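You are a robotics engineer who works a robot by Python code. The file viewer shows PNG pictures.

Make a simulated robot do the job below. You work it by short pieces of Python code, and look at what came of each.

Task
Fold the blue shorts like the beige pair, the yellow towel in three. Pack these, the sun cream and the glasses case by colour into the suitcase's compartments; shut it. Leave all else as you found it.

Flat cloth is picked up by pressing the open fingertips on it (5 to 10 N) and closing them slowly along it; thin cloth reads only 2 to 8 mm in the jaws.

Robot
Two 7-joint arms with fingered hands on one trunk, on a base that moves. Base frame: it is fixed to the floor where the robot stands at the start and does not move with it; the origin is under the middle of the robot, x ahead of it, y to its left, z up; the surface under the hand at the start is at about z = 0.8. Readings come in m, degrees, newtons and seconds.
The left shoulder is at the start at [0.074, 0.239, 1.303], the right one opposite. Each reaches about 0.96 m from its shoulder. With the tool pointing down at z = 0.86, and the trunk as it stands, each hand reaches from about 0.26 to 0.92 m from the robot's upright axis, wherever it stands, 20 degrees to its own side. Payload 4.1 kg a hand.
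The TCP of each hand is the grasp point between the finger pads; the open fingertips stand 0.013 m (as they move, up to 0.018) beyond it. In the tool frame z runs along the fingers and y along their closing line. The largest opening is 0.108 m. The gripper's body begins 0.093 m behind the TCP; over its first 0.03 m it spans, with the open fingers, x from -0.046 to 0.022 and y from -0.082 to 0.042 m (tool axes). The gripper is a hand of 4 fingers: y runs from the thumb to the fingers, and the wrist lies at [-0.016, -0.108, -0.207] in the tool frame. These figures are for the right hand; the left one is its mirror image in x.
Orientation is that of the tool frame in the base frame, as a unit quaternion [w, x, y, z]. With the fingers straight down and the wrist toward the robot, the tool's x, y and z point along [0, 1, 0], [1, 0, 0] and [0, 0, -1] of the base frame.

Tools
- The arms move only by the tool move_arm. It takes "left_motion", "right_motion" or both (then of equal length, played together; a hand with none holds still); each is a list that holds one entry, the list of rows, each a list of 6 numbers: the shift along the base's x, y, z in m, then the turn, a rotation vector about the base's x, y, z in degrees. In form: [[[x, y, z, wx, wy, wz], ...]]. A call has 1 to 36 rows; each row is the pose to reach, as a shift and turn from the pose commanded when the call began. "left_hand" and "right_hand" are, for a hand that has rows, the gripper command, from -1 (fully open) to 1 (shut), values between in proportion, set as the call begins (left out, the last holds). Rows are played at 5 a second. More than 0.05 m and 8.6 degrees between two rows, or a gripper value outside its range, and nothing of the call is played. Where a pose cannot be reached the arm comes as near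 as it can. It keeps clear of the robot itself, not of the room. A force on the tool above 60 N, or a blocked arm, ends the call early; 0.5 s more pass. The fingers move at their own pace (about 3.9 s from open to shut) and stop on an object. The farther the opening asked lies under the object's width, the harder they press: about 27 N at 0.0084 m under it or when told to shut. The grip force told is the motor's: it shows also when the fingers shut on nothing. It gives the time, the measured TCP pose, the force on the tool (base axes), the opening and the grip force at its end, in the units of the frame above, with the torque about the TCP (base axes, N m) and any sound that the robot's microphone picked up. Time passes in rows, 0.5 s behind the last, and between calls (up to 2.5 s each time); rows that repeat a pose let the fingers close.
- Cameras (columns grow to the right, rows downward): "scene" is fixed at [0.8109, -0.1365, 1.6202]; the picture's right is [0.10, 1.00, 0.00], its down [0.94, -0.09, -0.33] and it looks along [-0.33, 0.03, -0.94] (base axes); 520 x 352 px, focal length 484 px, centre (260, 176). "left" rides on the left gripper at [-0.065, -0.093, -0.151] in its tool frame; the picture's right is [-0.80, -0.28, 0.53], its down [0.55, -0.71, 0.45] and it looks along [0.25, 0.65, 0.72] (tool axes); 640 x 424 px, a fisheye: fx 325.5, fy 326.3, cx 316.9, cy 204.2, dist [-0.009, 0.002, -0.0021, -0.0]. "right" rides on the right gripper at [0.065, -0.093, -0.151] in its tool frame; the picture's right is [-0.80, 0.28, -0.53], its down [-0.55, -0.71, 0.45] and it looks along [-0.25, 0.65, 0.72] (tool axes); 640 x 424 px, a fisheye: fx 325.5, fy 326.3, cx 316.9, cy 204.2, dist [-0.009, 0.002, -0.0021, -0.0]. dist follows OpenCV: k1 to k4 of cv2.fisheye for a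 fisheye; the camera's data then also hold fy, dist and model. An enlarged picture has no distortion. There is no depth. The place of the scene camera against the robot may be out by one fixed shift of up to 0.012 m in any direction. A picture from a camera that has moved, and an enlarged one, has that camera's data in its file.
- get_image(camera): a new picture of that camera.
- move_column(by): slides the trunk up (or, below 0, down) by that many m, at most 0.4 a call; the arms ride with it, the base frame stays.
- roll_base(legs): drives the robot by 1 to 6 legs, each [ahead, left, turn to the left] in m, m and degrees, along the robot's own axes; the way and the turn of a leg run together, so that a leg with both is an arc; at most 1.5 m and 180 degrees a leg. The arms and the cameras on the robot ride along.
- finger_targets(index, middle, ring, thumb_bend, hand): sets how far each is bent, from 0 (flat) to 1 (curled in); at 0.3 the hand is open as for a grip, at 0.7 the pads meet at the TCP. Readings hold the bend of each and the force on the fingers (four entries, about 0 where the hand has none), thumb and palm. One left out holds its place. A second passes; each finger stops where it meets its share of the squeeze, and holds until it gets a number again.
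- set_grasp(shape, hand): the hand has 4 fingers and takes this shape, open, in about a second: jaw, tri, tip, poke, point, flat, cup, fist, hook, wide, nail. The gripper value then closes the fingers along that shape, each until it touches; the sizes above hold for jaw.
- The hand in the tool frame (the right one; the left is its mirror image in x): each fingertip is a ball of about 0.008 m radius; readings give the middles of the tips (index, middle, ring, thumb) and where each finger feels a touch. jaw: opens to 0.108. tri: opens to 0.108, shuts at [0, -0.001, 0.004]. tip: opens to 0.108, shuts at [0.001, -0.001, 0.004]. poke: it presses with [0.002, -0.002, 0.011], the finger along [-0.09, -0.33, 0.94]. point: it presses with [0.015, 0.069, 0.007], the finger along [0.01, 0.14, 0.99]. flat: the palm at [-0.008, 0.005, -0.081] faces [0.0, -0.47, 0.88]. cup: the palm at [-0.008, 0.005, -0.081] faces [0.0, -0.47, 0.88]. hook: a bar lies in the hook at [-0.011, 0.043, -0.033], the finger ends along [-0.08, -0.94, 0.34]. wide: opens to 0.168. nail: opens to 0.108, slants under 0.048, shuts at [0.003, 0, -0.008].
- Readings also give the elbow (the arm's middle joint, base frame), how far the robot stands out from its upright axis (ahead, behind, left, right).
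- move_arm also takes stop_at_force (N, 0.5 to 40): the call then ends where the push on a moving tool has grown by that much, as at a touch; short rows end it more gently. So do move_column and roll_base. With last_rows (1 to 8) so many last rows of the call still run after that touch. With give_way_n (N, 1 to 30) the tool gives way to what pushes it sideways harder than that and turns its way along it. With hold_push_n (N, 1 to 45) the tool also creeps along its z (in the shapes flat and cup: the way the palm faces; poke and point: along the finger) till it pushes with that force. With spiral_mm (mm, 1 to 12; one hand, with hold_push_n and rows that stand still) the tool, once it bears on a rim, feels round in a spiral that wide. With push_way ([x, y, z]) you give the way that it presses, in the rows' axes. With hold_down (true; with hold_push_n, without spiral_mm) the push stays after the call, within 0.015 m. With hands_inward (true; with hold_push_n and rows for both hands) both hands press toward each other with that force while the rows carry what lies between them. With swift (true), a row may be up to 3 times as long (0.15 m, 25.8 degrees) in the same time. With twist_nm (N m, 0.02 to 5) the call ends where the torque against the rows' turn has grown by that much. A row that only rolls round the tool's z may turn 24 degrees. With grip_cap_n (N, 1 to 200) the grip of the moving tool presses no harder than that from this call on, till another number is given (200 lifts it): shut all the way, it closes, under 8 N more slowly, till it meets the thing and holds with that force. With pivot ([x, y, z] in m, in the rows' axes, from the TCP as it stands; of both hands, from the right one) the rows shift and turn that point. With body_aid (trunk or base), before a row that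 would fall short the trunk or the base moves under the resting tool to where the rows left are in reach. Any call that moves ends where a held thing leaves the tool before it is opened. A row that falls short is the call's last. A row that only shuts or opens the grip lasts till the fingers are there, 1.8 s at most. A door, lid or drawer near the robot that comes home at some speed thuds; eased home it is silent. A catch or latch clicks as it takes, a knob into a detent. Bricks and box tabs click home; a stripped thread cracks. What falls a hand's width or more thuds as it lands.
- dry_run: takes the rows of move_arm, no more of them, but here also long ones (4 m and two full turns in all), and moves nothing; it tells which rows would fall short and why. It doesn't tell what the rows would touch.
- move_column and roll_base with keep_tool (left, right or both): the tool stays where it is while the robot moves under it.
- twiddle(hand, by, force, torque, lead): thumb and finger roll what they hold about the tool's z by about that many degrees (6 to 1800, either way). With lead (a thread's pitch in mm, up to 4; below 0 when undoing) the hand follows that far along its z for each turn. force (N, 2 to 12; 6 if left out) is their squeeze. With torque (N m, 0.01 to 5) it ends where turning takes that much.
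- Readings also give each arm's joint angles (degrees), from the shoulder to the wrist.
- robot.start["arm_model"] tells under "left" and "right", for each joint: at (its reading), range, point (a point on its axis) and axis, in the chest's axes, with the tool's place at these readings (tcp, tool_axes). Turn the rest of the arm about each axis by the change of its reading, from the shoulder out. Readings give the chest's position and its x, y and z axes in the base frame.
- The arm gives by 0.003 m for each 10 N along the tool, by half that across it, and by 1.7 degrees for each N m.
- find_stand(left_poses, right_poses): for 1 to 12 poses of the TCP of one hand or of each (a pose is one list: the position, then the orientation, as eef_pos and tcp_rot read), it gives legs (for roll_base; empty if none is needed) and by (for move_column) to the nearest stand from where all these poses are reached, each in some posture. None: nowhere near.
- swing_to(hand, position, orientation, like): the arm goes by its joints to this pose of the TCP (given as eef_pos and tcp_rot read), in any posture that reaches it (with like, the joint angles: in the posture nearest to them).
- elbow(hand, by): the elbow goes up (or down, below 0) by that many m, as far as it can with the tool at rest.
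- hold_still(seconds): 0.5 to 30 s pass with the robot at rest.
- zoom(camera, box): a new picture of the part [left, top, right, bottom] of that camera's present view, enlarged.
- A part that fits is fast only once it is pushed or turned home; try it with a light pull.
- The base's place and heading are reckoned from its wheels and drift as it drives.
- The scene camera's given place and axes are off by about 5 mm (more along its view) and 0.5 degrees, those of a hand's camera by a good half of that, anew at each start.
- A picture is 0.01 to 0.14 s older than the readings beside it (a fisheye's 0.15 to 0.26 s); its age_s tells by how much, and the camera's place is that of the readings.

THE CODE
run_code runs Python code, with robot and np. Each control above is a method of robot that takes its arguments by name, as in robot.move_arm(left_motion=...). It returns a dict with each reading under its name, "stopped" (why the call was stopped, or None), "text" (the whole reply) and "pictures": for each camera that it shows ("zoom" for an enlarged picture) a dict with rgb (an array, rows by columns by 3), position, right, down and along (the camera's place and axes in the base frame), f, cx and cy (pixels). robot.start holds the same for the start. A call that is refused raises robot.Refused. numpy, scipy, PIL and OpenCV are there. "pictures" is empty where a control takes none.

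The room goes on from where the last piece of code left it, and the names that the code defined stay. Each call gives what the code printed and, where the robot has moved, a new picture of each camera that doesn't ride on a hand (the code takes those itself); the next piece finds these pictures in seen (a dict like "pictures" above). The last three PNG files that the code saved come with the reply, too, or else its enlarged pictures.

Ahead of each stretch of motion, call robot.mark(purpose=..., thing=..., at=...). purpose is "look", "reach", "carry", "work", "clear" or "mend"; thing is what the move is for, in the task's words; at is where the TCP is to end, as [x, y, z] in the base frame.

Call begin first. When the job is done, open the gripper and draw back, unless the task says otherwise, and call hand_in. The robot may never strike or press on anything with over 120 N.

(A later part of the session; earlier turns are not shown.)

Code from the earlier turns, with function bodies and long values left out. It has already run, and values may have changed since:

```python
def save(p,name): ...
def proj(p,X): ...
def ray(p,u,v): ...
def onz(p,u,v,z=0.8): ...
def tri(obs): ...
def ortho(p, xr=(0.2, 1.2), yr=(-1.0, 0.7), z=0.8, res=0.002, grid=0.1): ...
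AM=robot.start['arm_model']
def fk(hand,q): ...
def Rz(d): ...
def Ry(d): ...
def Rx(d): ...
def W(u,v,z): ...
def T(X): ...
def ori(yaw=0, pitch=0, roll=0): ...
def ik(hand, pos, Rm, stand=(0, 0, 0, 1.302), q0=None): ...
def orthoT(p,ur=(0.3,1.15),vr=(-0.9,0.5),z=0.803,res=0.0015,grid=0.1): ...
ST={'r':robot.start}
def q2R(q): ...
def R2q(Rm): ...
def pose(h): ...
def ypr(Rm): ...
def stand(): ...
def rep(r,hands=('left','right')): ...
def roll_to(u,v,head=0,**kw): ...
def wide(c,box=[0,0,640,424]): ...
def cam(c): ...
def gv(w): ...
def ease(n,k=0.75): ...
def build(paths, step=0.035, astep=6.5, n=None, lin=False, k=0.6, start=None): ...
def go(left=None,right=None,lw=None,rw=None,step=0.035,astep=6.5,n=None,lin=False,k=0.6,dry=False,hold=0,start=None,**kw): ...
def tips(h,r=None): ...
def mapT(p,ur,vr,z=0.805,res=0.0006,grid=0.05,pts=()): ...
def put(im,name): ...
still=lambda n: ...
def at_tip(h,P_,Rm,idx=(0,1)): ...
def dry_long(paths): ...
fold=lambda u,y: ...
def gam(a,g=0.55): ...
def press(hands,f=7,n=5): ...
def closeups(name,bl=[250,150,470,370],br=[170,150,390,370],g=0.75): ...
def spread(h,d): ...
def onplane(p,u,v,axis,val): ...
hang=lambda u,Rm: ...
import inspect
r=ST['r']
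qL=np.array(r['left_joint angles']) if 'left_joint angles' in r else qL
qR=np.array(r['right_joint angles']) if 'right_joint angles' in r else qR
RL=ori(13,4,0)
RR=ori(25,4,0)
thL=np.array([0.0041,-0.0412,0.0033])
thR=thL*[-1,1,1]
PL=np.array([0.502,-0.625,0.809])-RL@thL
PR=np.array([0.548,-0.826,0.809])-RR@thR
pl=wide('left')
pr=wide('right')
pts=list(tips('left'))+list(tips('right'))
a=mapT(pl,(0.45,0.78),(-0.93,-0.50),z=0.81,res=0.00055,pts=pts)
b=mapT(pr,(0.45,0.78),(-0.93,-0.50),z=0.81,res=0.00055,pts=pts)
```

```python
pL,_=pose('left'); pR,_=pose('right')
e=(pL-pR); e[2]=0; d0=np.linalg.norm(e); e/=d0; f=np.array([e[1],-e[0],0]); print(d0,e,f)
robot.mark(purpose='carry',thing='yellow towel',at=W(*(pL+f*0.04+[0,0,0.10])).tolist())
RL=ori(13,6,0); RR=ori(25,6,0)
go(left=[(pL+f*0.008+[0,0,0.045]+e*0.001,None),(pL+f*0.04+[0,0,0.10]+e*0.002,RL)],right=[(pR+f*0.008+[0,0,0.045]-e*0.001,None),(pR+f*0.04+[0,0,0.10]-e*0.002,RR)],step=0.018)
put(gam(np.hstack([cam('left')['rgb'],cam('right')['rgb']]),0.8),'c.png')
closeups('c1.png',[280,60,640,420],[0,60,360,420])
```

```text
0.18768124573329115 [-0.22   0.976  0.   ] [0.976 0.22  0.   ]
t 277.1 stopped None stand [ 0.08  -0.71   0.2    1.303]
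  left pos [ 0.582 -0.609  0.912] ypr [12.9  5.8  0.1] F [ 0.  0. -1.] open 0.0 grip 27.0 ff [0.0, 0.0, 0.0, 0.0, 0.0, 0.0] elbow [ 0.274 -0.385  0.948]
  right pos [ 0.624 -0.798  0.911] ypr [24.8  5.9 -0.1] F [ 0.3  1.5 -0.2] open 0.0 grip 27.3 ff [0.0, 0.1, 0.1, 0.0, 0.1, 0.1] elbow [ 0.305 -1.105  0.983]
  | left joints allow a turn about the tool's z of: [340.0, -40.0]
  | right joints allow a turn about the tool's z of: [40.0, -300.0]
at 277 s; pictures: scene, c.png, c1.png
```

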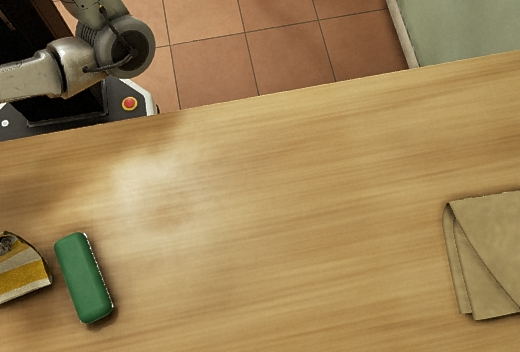

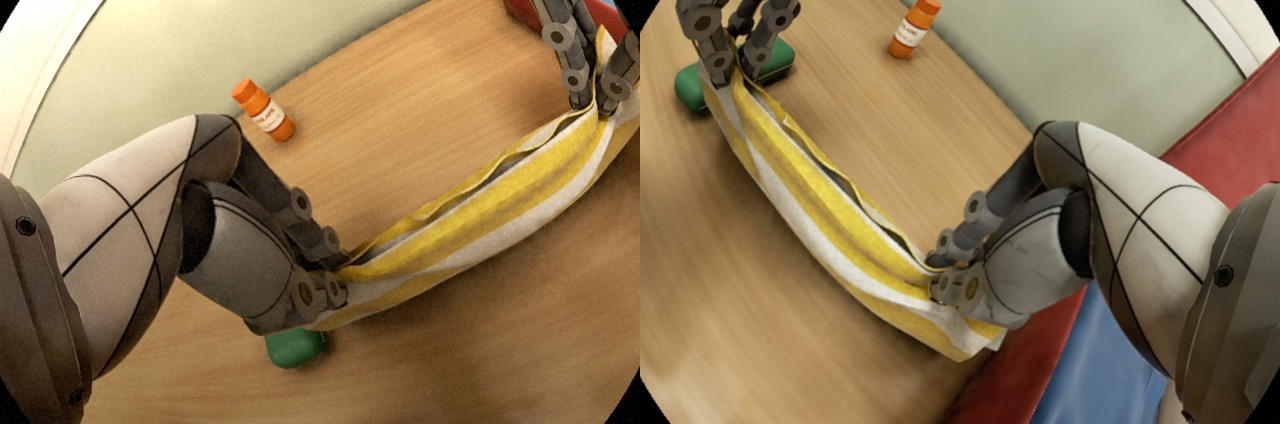

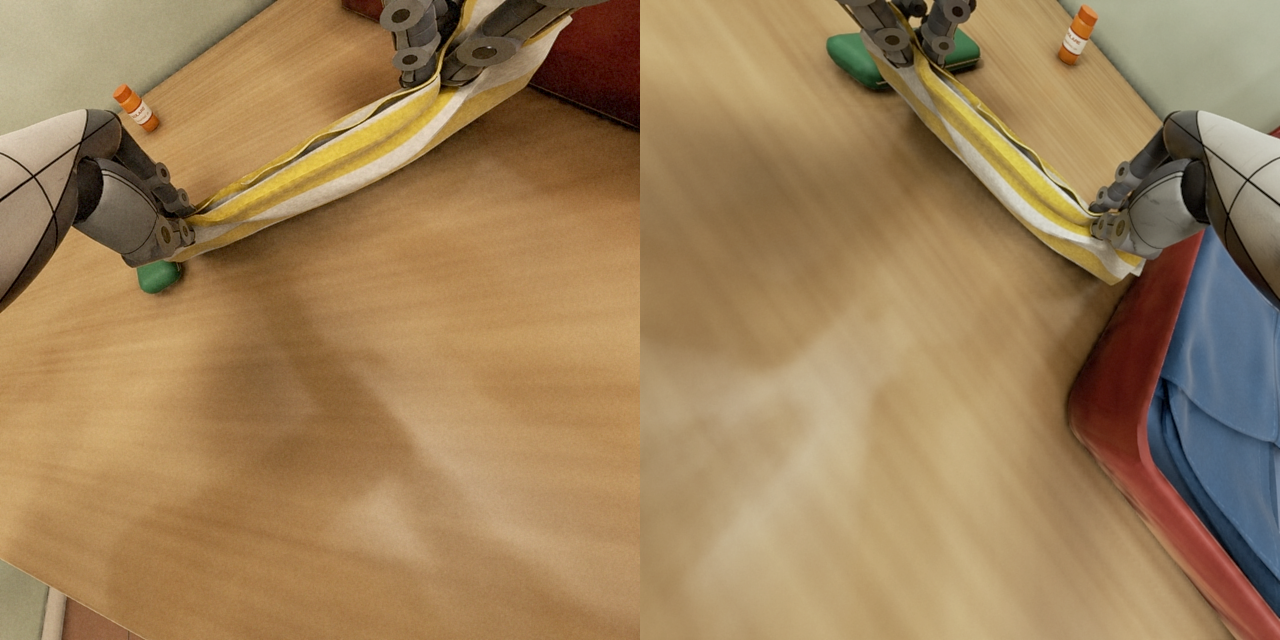

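```python
z=robot.zoom(camera='scene',box=[0,0,180,180])['pictures']['zoom']; put(gam(z['rgb'],0.6),'s.png')
def pair(c,az,d,yl,yr,pt):
    e=np.array([np.cos(np.radians(az)),np.sin(np.radians(az)),0]); c=np.array(c,float)
    return (c+e*d/2,ori(az-102.7+yl,pt,0)),(c-e*d/2,ori(az-102.7+yr,pt,0))
D=0.192
pL,_=pose('left'); pR,_=pose('right'); c0=(pL+pR)/2; print(c0,np.linalg.norm(pL-pR))
ws=[pair(c0+[0.015,0.003,0.05],100,D,13,25,8),pair(c0+[0.04,0.005,0.085],85,D,13,25,10),pair(c0+[0.06,0.005,0.09],70,D,13,25,10)]
go(left=[w[0] for w in ws],right=[w[1] for w in ws],dry=True,step=0.02,astep=4)
s=cam('scene')
for px in [(103,112),(30,125),(150,92),(158,108),(130,103)]:
    print(px,[T(onz(s,px[0],px[1],zz)).round(3) for zz in (0.2,0.3)])
```

```text
[ 0.603 -0.704  0.911] 0.19322189316948524
12 rows; every row is in reach
left fingertips at the last pose, as now bent (base frame): [[0.75, -0.544, 0.998], [0.756, -0.528, 0.997], [0.76, -0.509, 1.0], [0.738, -0.532, 0.996]]
right fingertips at the last pose, as now bent (base frame): [[0.706, -0.713, 0.997], [0.703, -0.734, 0.998], [0.704, -0.749, 1.001], [0.694, -0.722, 0.996]]
(103, 112) [array([-0.014, -0.58 ,  0.2  ]), array([ 0.043, -0.554,  0.3  ])]
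(30, 125) [array([-0.013, -0.815,  0.2  ]), array([ 0.044, -0.773,  0.3  ])]
(150, 92) [array([-0.058, -0.42 ,  0.2  ]), array([ 0.002, -0.406,  0.3  ])]
(158, 108) [array([ 0.006, -0.402,  0.2  ]), array([ 0.062, -0.389,  0.3  ])]
(130, 103) [array([-0.03, -0.49,  0.2 ]), array([ 0.028, -0.47 ,  0.3  ])]
at 277 s; pictures: scene, s.png
```

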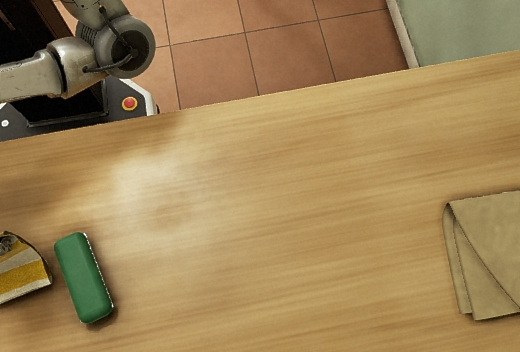

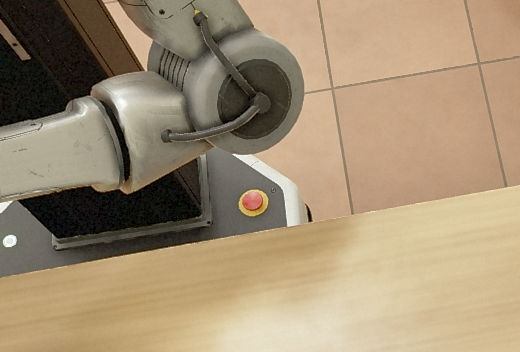

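```python
robot.mark(purpose='carry',thing='yellow towel',at=W(0.84,-1.42,1.0).tolist())
go(left=[w[0] for w in ws],right=[w[1] for w in ws],step=0.02,astep=4)
rep(robot.move_column(by=0.07))
put(gam(np.hstack([cam('left')['rgb'],cam('right')['rgb']]),0.8),'c.png')
```

```text
t 280.3 stopped None stand [ 0.08  -0.71   0.2    1.303]
  left pos [ 0.696 -0.607  1.001] ypr [-19.6  10.    0.1] F [-1.2 -0.7 -1. ] open 0.0 grip 26.8 ff [0.0, 0.0, 0.0, 0.1, 0.0, 0.0] elbow [ 0.37  -0.323  1.018]
  right pos [ 0.63  -0.788  1.001] ypr [-7.6  9.8 -0.2] F [-0.2 -0.3  0.4] open 0.0 grip 26.6 ff [0.1, 0.0, 0.0, 0.1, 0.0, 0.0] elbow [ 0.35  -1.01   0.975]
  | left joints allow a turn about the tool's z of: [240.0, -30.0]
  | right joints allow a turn about the tool's z of: [30.0, -290.0]
t 281.8 stopped None stand [ 0.08  -0.71   0.2    1.373]
  left pos [ 0.696 -0.607  1.071] ypr [-19.7  10.    0.1] F [ 0.6 -1.3 -1.2] open 0.0 grip 26.9 ff [0.0, 0.0, 0.0, 0.0, 0.0, 0.0] elbow [ 0.37  -0.322  1.089]
  right pos [ 0.63  -0.788  1.071] ypr [-7.6  9.8 -0.2] F [-0.2  0.   0.6] open 0.0 grip 27.0 ff [0.1, 0.0, 0.1, 0.0, 0.0, 0.0] elbow [ 0.352 -1.012  1.046]
at 282 s; pictures: scene, c.png
```

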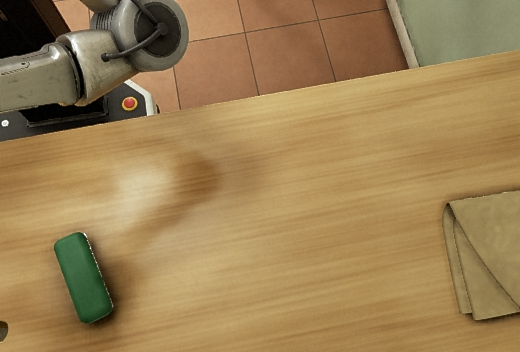

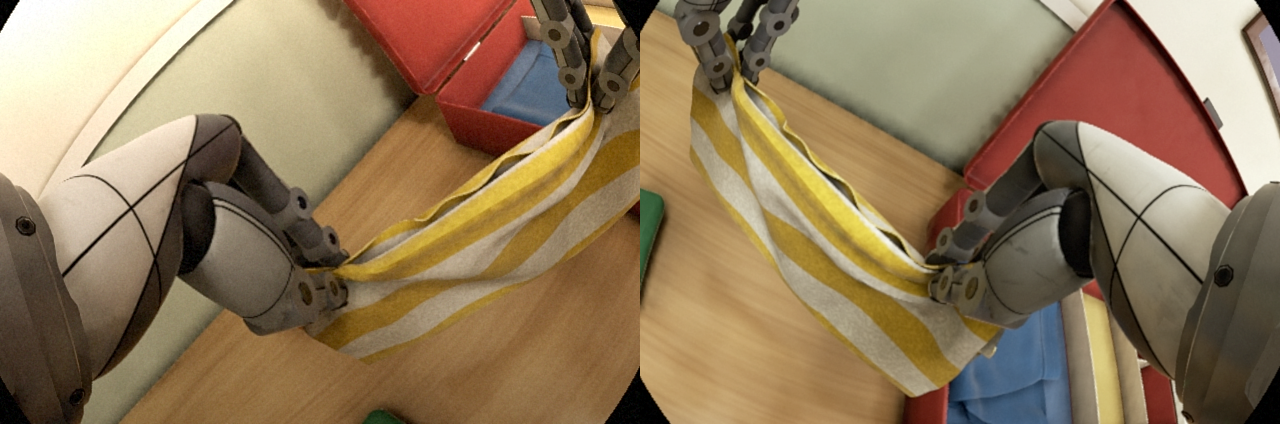

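```python
cl=cam('left'); cr=cam('right')
X=tri([(cl,362,362),(cr,52,160)]) if 'obs' in str(inspect.signature(tri)) or len(inspect.signature(tri).parameters)==1 else tri(cl,(362,362),cr,(52,160))
print(X)
```

```text
(array([ 0.759, -0.486,  0.935]), array([0.001, 0.001]))
at 282 s; pictures: none, as the robot has not moved
```

```python
roll_to(0.15,-0.965,-40)
pl=wide('left'); pr=wide('right')
a=mapT(pl,(0.48,1.02),(-1.62,-1.10),z=0.87,res=0.0007); b=mapT(pr,(0.48,1.02),(-1.62,-1.10),z=0.87,res=0.0007)
put(np.hstack([a,b]),'m.png')
put(gam(np.hstack([cam('left')['rgb'],cam('right')['rgb']]),0.8),'c.png')
```

```text
t 285.0 stopped None stand [  0.159  -0.972 -40.7     1.373]
  left pos [ 0.687 -1.296  1.071] ypr [-60.8  10.1  -0. ] F [-0.7 -0.  -1.8] open 0.0 grip 26.9 ff [0.1, 0.0, 0.0, 0.0, 0.1, 0.1] elbow [ 0.628 -0.867  1.089]
  right pos [ 0.518 -1.389  1.071] ypr [-49.   10.   -0.3] F [ 0.7  0.1 -0.3] open 0.0 grip 27.0 ff [0.0, 0.0, 0.0, 0.1, 0.1, 0.0] elbow [ 0.162 -1.374  1.046]
at 286 s; pictures: scene, m.png, c.png
```

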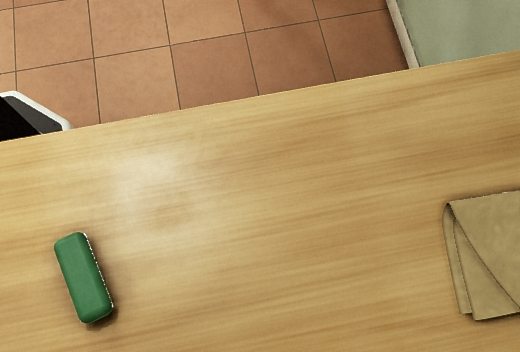

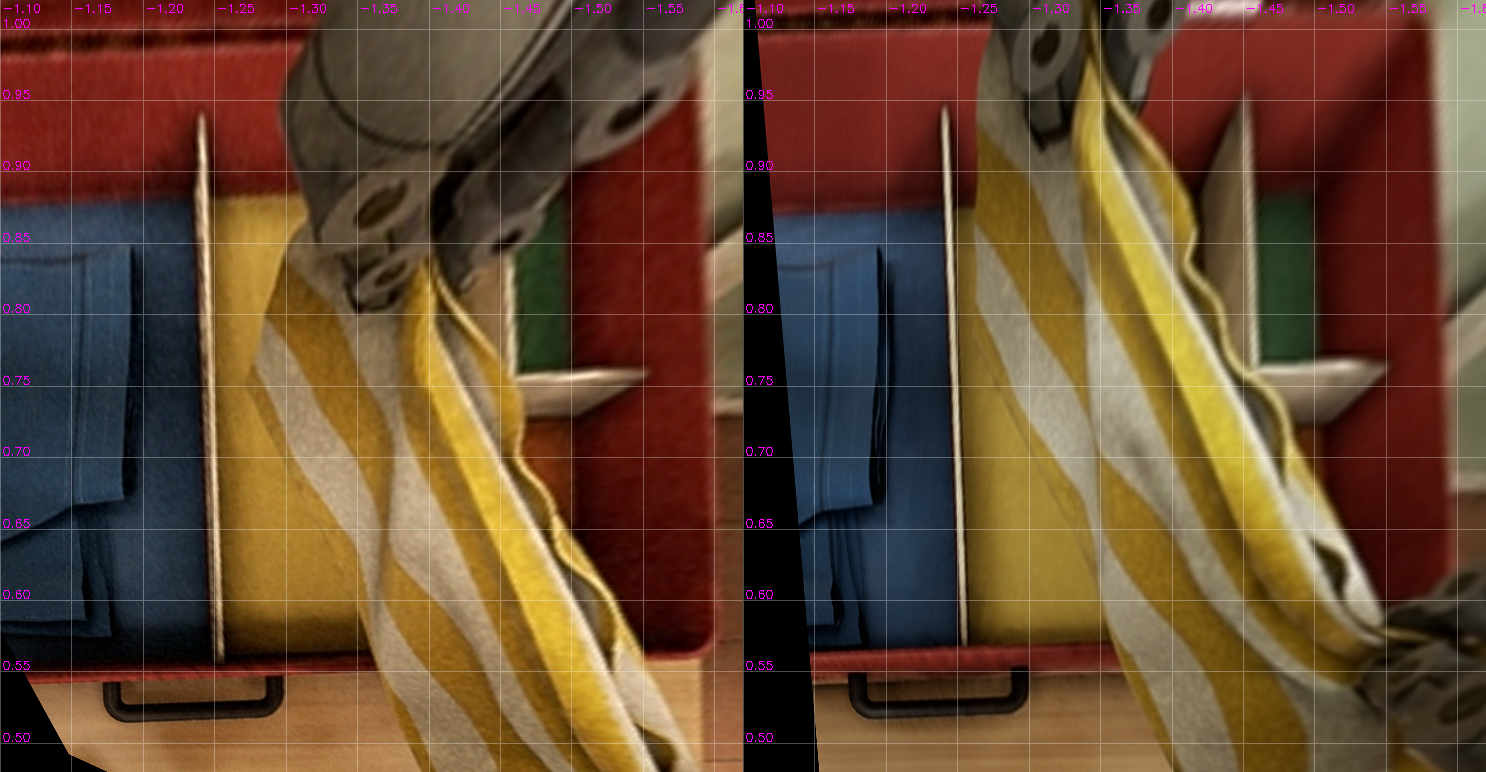

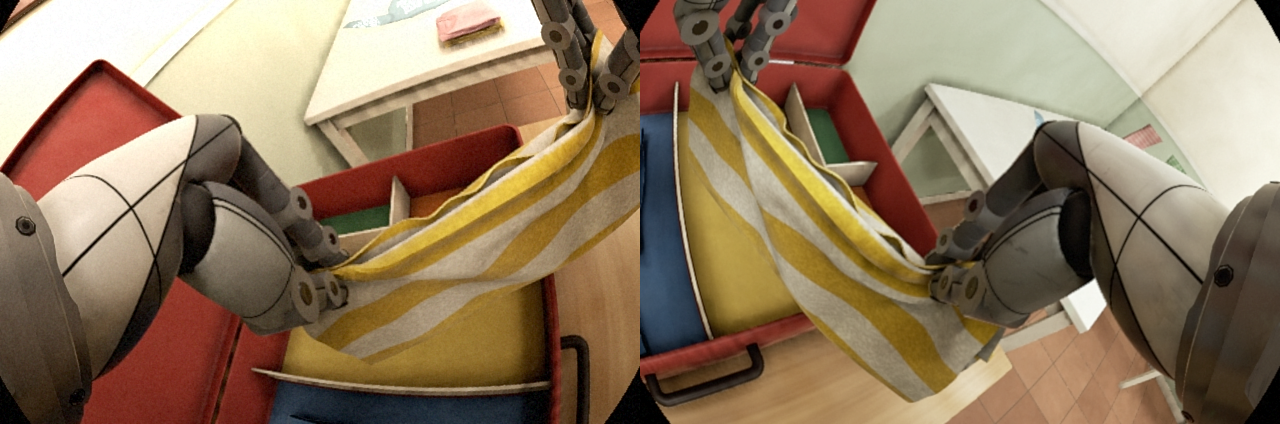

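```python
pL,_=pose('left'); pR,_=pose('right'); c0=(pL+pR)/2
ws=[pair((0.68,-1.365,1.068),13,D,13,25,10),pair((0.735,-1.39,1.05),3,D,13,25,9),pair((0.745,-1.405,1.0),2,D,13,25,8),pair((0.745,-1.425,0.965),2,D,13,25,7)]
robot.mark(purpose='carry',thing='yellow towel',at=W(*ws[-1][0][0]).tolist())
m=go(left=[w[0] for w in ws],right=[w[1] for w in ws],dry=True,step=0.018,astep=4)
```

```text
17 rows; every row is in reach
left fingertips at the last pose, as now bent (base frame): [[0.969, -1.332, 0.962], [0.986, -1.332, 0.96], [1.006, -1.329, 0.964], [0.976, -1.316, 0.96]]
right fingertips at the last pose, as now bent (base frame): [[0.796, -1.355, 0.961], [0.775, -1.36, 0.962], [0.762, -1.366, 0.965], [0.785, -1.347, 0.961]]
at 286 s; pictures: scene
```

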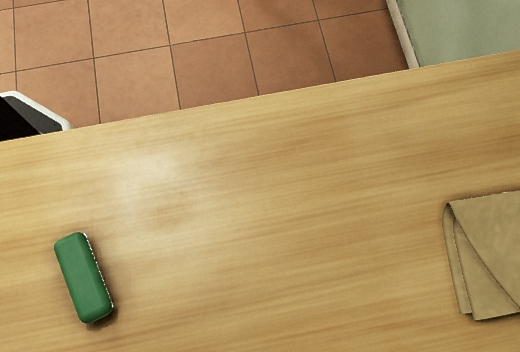

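```python
go(left=[w[0] for w in ws],right=[w[1] for w in ws],step=0.018,astep=4)
pl=wide('left'); pr=wide('right')
a=mapT(pl,(0.48,1.02),(-1.62,-1.10),z=0.825,res=0.0007); b=mapT(pr,(0.48,1.02),(-1.62,-1.10),z=0.825,res=0.0007)
put(np.hstack([a,b]),'m.png')
put(gam(np.hstack([cam('left')['rgb'],cam('right')['rgb']]),0.8),'c.png')
```

```text
t 290.4 stopped None stand [  0.159  -0.972 -40.6     1.374]
  left pos [ 0.84  -1.422  0.965] ypr [-87.7   6.9  -0. ] F [-0.3 -0.5 -0.9] open 0.0 grip 27.1 ff [0.1, 0.1, 0.1, 0.1, 0.1, 0.1] elbow [ 0.673 -0.991  1.18 ]
  right pos [ 0.649 -1.429  0.966] ypr [-75.6   7.1   0. ] F [ 0.1 -0.   0.6] open 0.0 grip 27.2 ff [0.0, 0.0, 0.0, 0.1, 0.1, 0.1] elbow [ 0.271 -1.324  1.076]
  | left joints allow a turn about the tool's z of: [20.0, -20.0]
  | right joints allow a turn about the tool's z of: [40.0, -200.0]
at 291 s; pictures: scene, m.png, c.png
```

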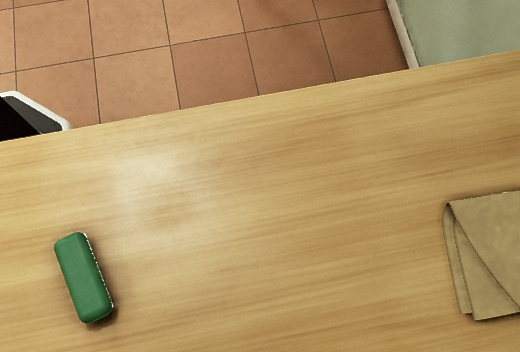

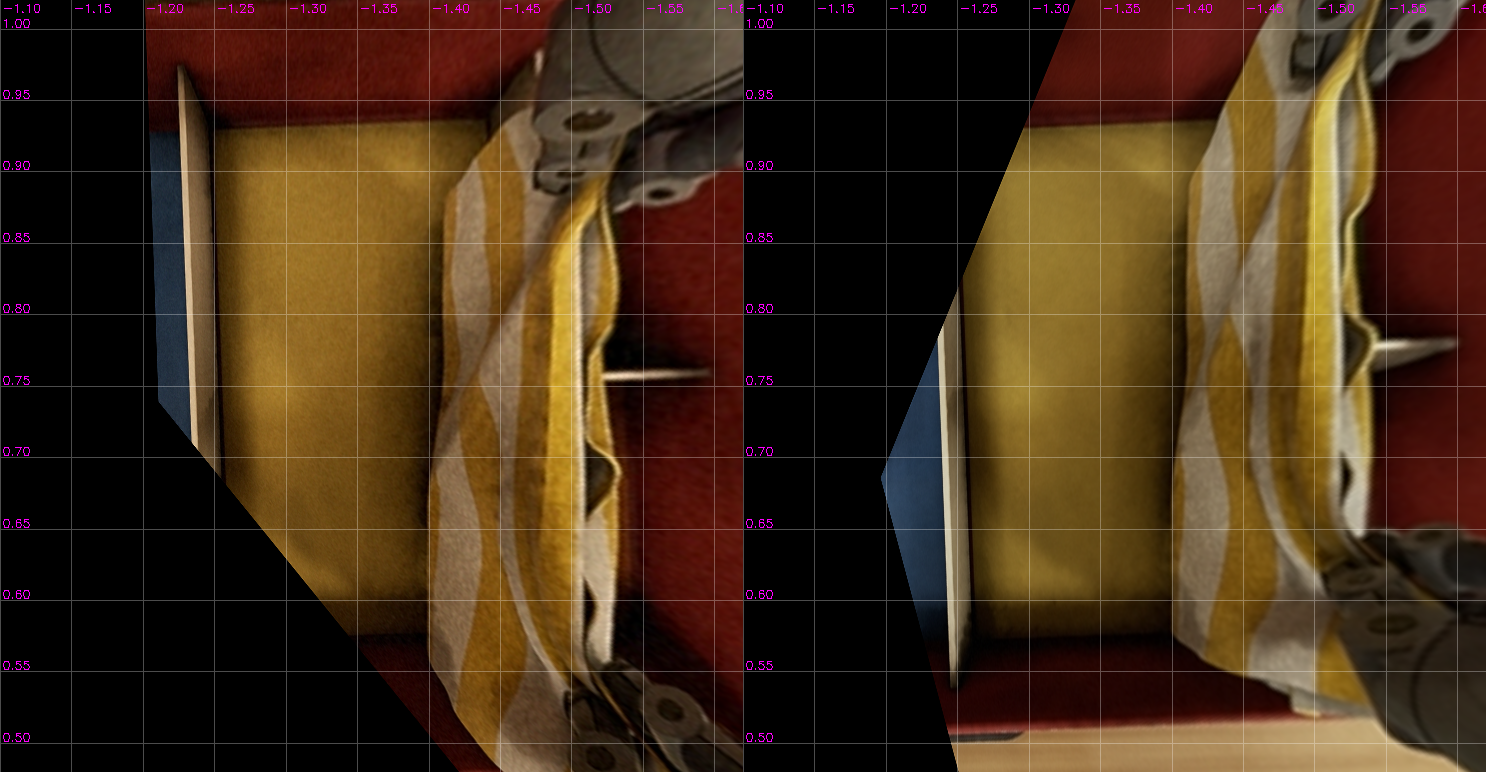

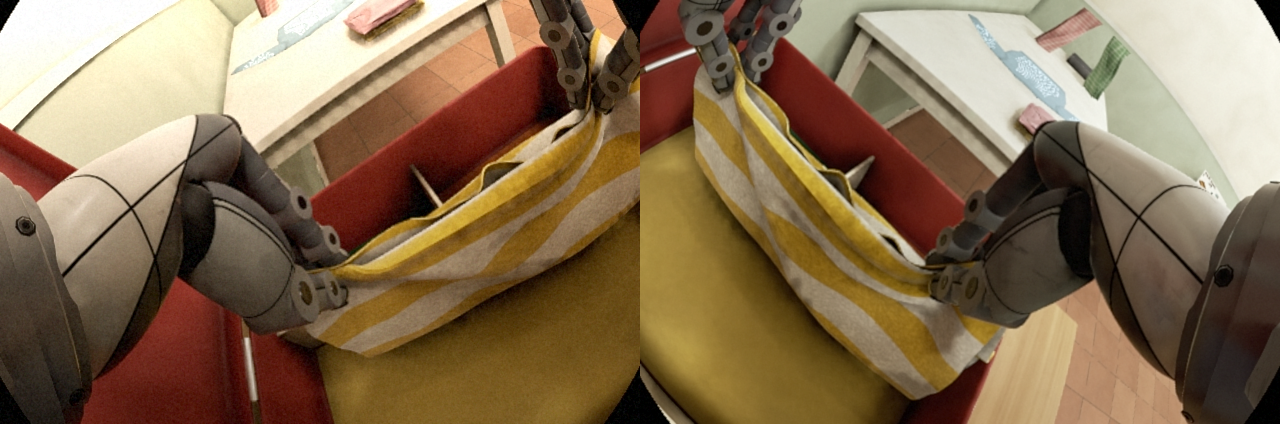

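```python
ws=[pair((0.757,-1.443,0.957),2,D,13,25,8),pair((0.758,-1.436,0.938),2,D,13,25,8),pair((0.757,-1.385,0.898),2,D,13,25,8),pair((0.756,-1.337,0.858),2,D,13,25,8),pair((0.755,-1.315,0.833),2,D,13,25,8)]
robot.mark(purpose='carry',thing='yellow towel',at=W(*ws[-1][0][0]).tolist())
m=go(left=[w[0] for w in ws],right=[w[1] for w in ws],dry=True,step=0.013,astep=4)
rr=robot.dry_run(**m)
if 'every row is in reach' in rr['text']:
    go(left=[w[0] for w in ws],right=[w[1] for w in ws],step=0.013,astep=4)
    pl=wide('left'); pr=wide('right')
    a=mapT(pl,(0.48,1.02),(-1.56,-1.16),z=0.815,res=0.0007); b=mapT(pr,(0.48,1.02),(-1.56,-1.16),z=0.815,res=0.0007)
    put(np.hstack([a,b]),'m.png')
    put(gam(np.hstack([cam('left')['rgb'],cam('right')['rgb']]),0.8),'c.png')
```

```text
18 rows; every row is in reach
left fingertips at the last pose, as now bent (base frame): [[0.968, -1.221, 0.83], [0.985, -1.221, 0.828], [1.005, -1.218, 0.832], [0.975, -1.205, 0.828]]
right fingertips at the last pose, as now bent (base frame): [[0.795, -1.245, 0.829], [0.775, -1.249, 0.83], [0.761, -1.255, 0.833], [0.784, -1.236, 0.828]]
t 294.8 stopped None stand [  0.159  -0.972 -40.6     1.374]
  left pos [ 0.851 -1.311  0.834] ypr [-87.7   8.    0. ] F [-0.6 -0.4 -1.1] open 0.0 grip 27.9 ff [0.0, 0.0, 0.0, 0.1, 0.0, 0.1] elbow [ 0.655 -0.913  1.122]
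  right pos [ 0.659 -1.318  0.833] ypr [-75.7   7.8   0.1] F [ 0.5 -0.3  1.6] open 0.0 grip 26.5 ff [0.2, 0.0, 0.0, 0.0, 0.0, 0.1] elbow [ 0.296 -1.31   1.089]
  | left joints allow a turn about the tool's z of: [30.0, -20.0]
  | right joints allow a turn about the tool's z of: [20.0, -130.0]
at 295 s; pictures: scene, m.png, c.png
```

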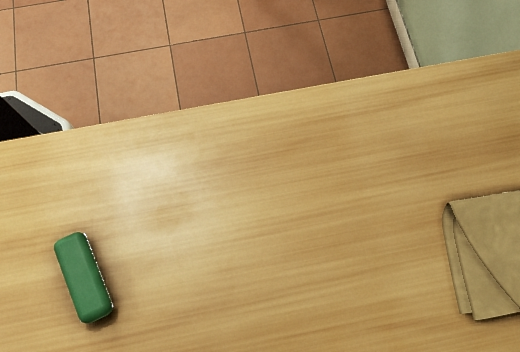

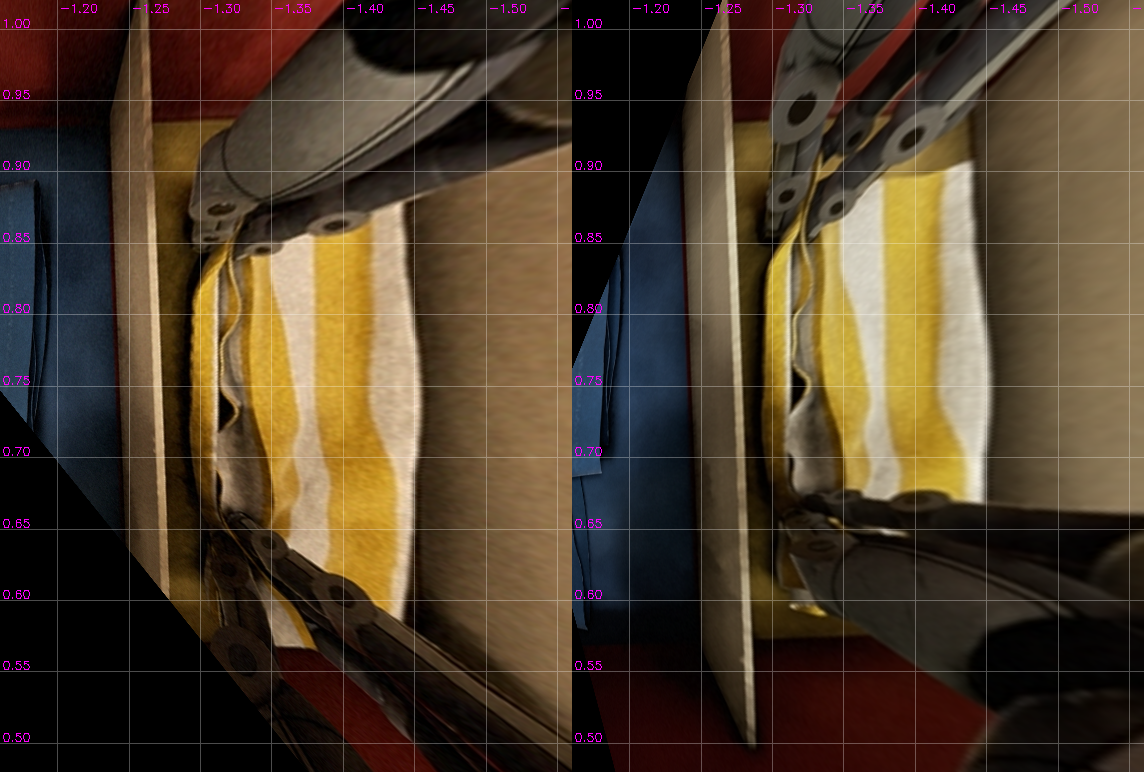

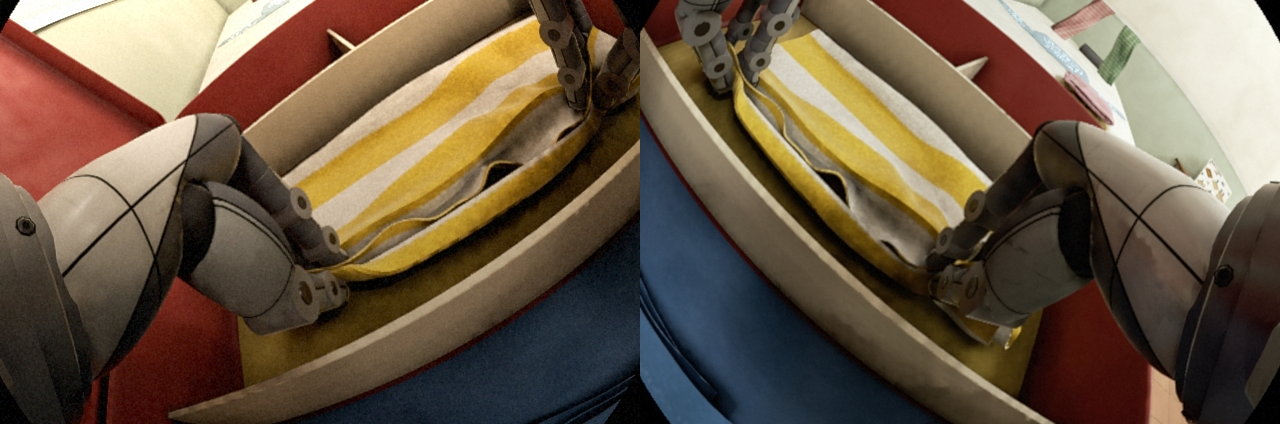

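```python
w=pair((0.755,-1.309,0.831),2,D,13,25,8)
robot.mark(purpose='clear',thing='yellow towel',at=W(*w[0][0]).tolist())
go(left=[w[0]],right=[w[1]],n=2,hold=5,lw=0.04,rw=0.04)
pl=wide('left'); pr=wide('right')
a=mapT(pl,(0.48,1.02),(-1.56,-1.16),z=0.815,res=0.0007); b=mapT(pr,(0.48,1.02),(-1.56,-1.16),z=0.815,res=0.0007)
put(gam(np.hstack([a,b]),0.75),'m.png')
put(gam(np.hstack([cam('left')['rgb'],cam('right')['rgb']]),0.7),'c.png')
```

```text
t 296.4 stopped None stand [  0.159  -0.972 -40.6     1.373]
  left pos [ 0.851 -1.306  0.83 ] ypr [-87.7   7.9   0. ] F [ 0.7 -0.7 -1.2] open 0.0412 grip 0.0 ff [0.0, 0.0, 0.0, 0.0, 0.0, 0.0] elbow [ 0.654 -0.908  1.119]
  right pos [ 0.659 -1.313  0.831] ypr [-75.6   8.2  -0.2] F [-0.1 -0.8  0.4] open 0.0389 grip 0.0 ff [0.0, 0.0, 0.0, 0.1, 0.0, 0.0] elbow [ 0.302 -1.313  1.095]
  | left joints allow a turn about the tool's z of: [30.0, -20.0]
  | right joints allow a turn about the tool's z of: [20.0, -170.0]
at 296 s; pictures: scene, m.png, c.png
```

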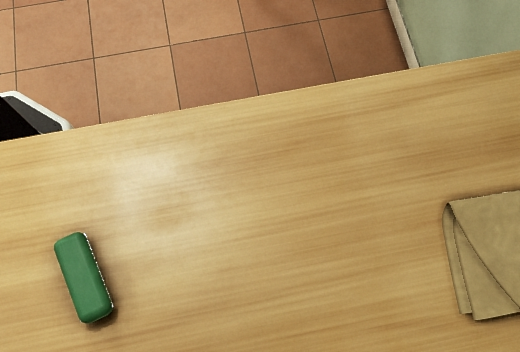

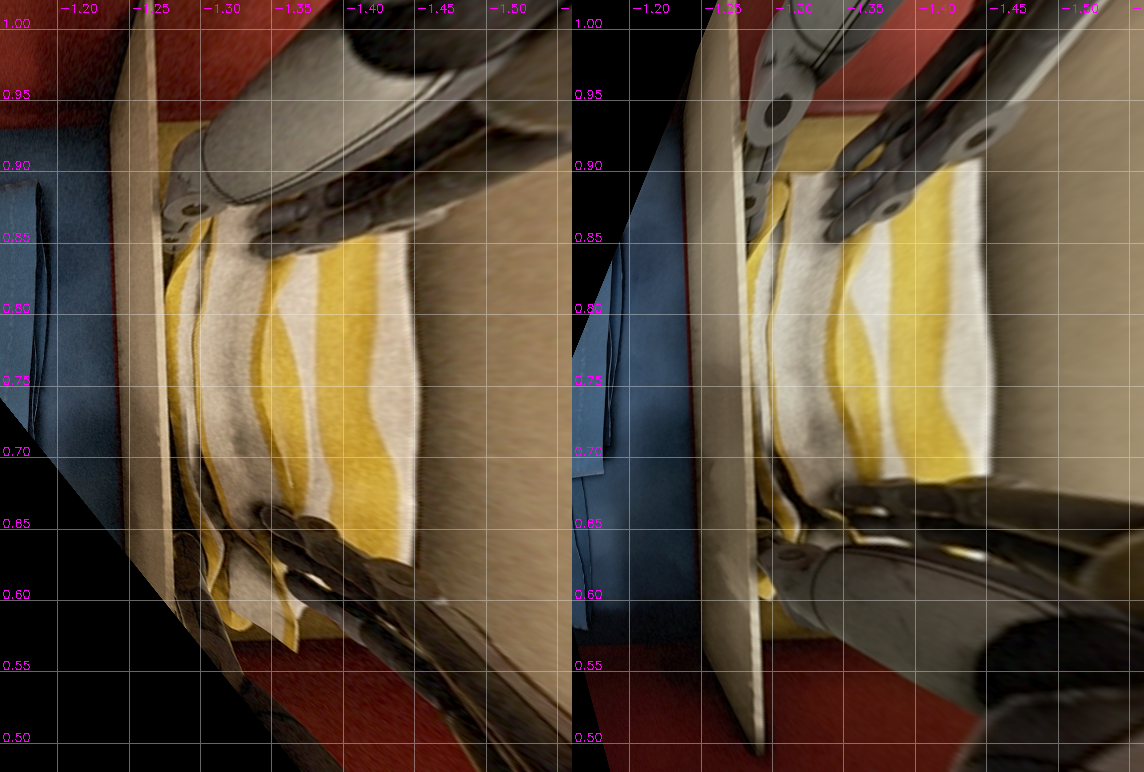

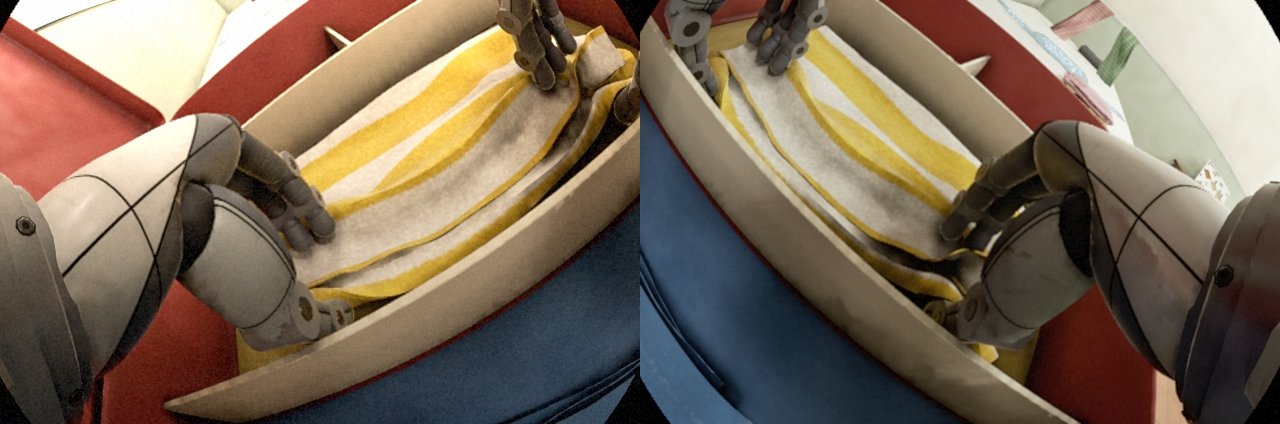

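```python
ws=[pair((0.755,-1.309,0.86),2,D,13,25,8),pair((0.752,-1.303,0.90),2,D,13,25,8),pair((0.735,-1.285,0.99),6,D+0.03,13,25,8)]
robot.mark(purpose='clear',thing='yellow towel',at=W(*ws[-1][0][0]).tolist())
go(left=[w[0] for w in ws],right=[w[1] for w in ws],step=0.018,astep=4)
pl=wide('left'); pr=wide('right')
a=mapT(pl,(0.50,1.0),(-1.60,-1.16),z=0.812,res=0.0006); b=mapT(pr,(0.50,1.0),(-1.60,-1.16),z=0.812,res=0.0006)
put(gam(np.hstack([a,b]),0.75),'m.png')
put(gam(np.hstack([cam('left')['rgb'],cam('right')['rgb']]),0.7),'c.png')
```

```text
t 299.2 stopped None stand [  0.159  -0.972 -40.6     1.373]
  left pos [ 0.846 -1.273  0.99 ] ypr [-84.    8.   -0.2] F [-0.2 -0.8 -0.7] open 0.0412 grip 0.0 ff [0.0, 0.1, 0.1, 0.0, 0.0, 0.0] elbow [ 0.688 -0.829  1.154]
  right pos [ 0.625 -1.297  0.99 ] ypr [-71.6   8.   -0.1] F [ 0.1 -1.2  0.6] open 0.0389 grip 0.1 ff [0.0, 0.0, 0.0, 0.0, 0.1, 0.0] elbow [ 0.279 -1.323  1.081]
  | left joints allow a turn about the tool's z of: [100.0, -40.0]
  | right joints allow a turn about the tool's z of: [0.0, -300.0]
at 299 s; pictures: scene, m.png, c.png
```

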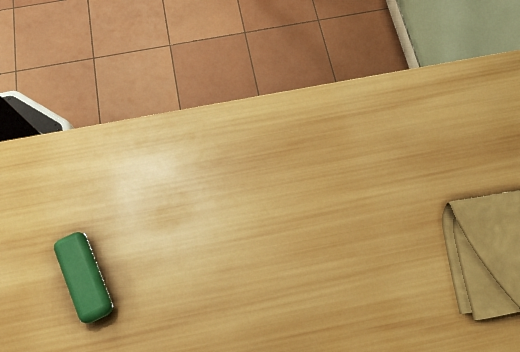

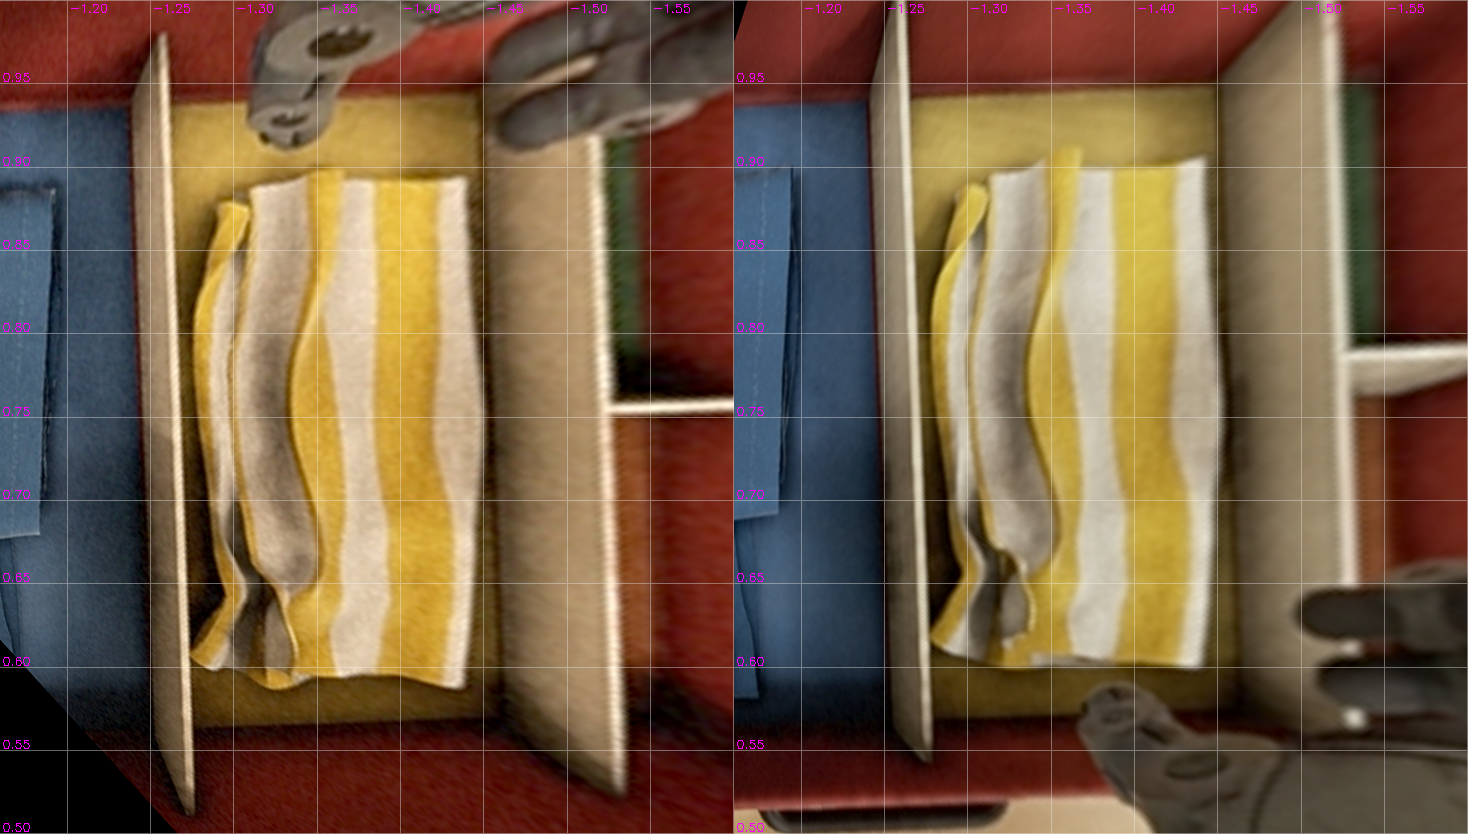

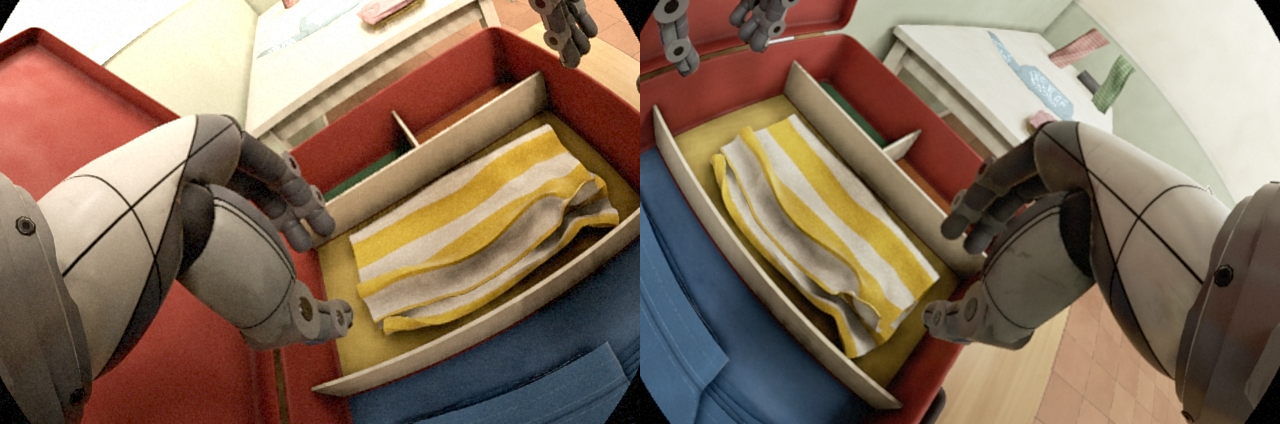

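```python
z1=robot.zoom(camera='left',box=[340,90,640,360])['pictures']['zoom'];z2=robot.zoom(camera='right',box=[40,90,330,380])['pictures']['zoom']
put(gam(z1['rgb'],0.7),'a.png'); put(gam(z2['rgb'],0.7),'b.png')
print(z1['rgb'].shape,z2['rgb'].shape)
```

```text
(640, 640, 3) (640, 640, 3)
at 299 s; pictures: a.png, b.png
```

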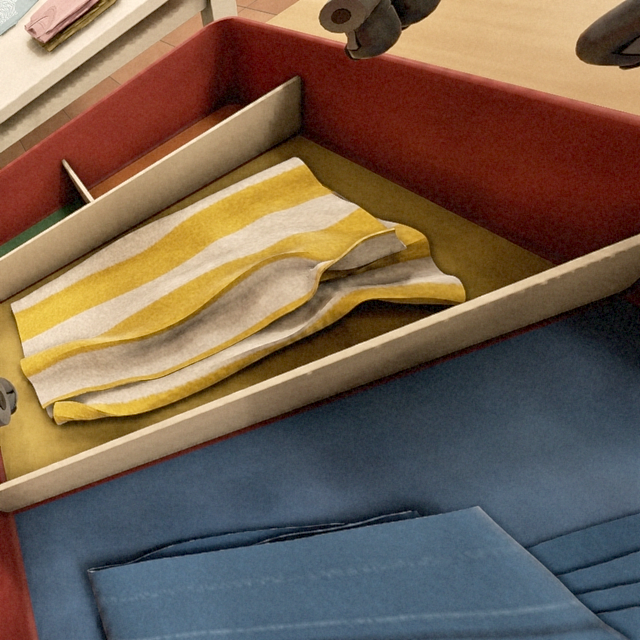

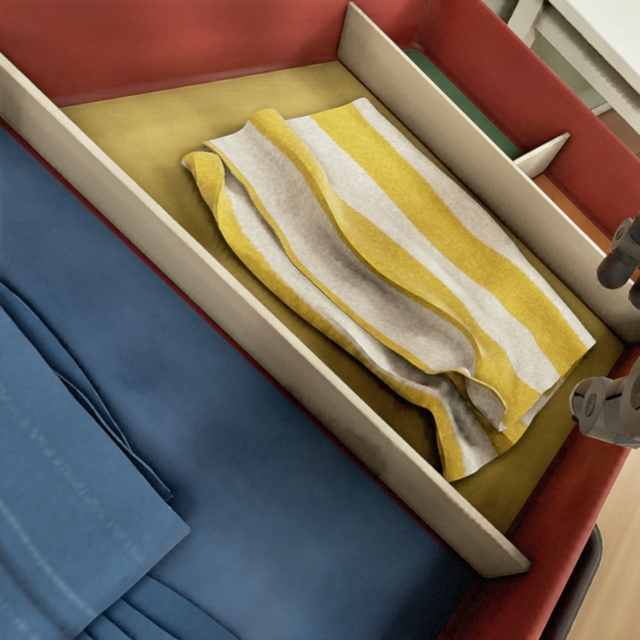

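```python
for n,a,b in [('flap far corner',(45,408),(203,143)),('ridge far end',(22,362),(262,110)),('flap near corner',(396,230),(505,404)),('flap near corner2',(404,248),(500,428)),('flap kink',(325,265),(465,372)),('near fold near',(463,290),(448,480)),('near fold far',(56,410),(186,160)),('far fold near',(298,158),(595,342)),('far fold far',(12,305),(364,97)),('near fold hump',(345,298),(430,408)),('ridge mid',(255,268),(420,300)),('div1 far top',(0,492),(0,55)),('div2 near top',(298,77),(640,268))]:
    X,res=tri([(z1,*a),(z2,*b)]); print(n,T(X).round(3),res)
```

```text
flap far corner [ 0.877 -1.3    0.834] [0.002 0.002]
ridge far end [ 0.881 -1.338  0.849] [0. 0.]
flap near corner [ 0.629 -1.302  0.875] [0.002 0.002]
flap near corner2 [ 0.618 -1.305  0.844] [0.002 0.002]
flap kink [ 0.658 -1.309  0.855] [0.002 0.002]
near fold near [ 0.621 -1.266  0.848] [0.001 0.001]
near fold far [ 0.865 -1.288  0.84 ] [0.003 0.003]
far fold near [ 0.605 -1.41   0.843] [0.002 0.002]
far fold far [ 0.881 -1.415  0.839] [0.002 0.002]
near fold hump [ 0.657 -1.291  0.833] [0.001 0.001]
ridge mid [ 0.702 -1.298  0.899] [0.001 0.001]
div1 far top [ 0.901 -1.235  0.891] [0.003 0.003]
div2 near top [ 0.632 -1.371  0.957] [0.006 0.006]
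at 299 s; pictures: none, as the robot has not moved
```

```python
robot.mark(purpose='mend',thing='yellow towel',at=W(0.835,-1.317,0.822).tolist())
RL=ori(-88,2,0); RR=ori(-78,2,0)
go(left=[((0.84,-1.325,0.90),RL),((0.835,-1.327,0.855),RL),((0.835,-1.318,0.823),RL)],
   right=[((0.638,-1.355,0.90),RR),((0.64,-1.358,0.853),RR),((0.642,-1.327,0.823),RR)],lw=0,rw=0,step=0.016,astep=4)
pl=wide('left'); pr=wide('right')
a=mapT(pl,(0.55,0.95),(-1.50,-1.20),z=0.815,res=0.0006); b=mapT(pr,(0.55,0.95),(-1.50,-1.20),z=0.815,res=0.0006)
put(gam(np.hstack([a,b]),0.7),'m.png')
put(gam(np.hstack([cam('left')['rgb'],cam('right')['rgb']]),0.7),'c.png')
```

```text
t 302.5 stopped None stand [  0.159  -0.972 -40.6     1.373]
  left pos [ 0.835 -1.318  0.823] ypr [-87.8   2.2   0.2] F [ 0.1  0.1 -0.8] open 0.0 grip 27.1 ff [0.1, 0.0, 0.0, 0.0, 0.0, 0.0] elbow [ 0.652 -0.929  1.124]
  right pos [ 0.642 -1.327  0.823] ypr [-78.1   2.1  -0.1] F [-0.6 -0.5  1.7] open 0.0 grip 26.7 ff [0.1, 0.0, 0.1, 0.0, 0.1, 0.0] elbow [ 0.276 -1.305  1.073]
  | left joints allow a turn about the tool's z of: [30.0, -20.0]
  | right joints allow a turn about the tool's z of: [20.0, -130.0]
at 303 s; pictures: scene, m.png, c.png
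```

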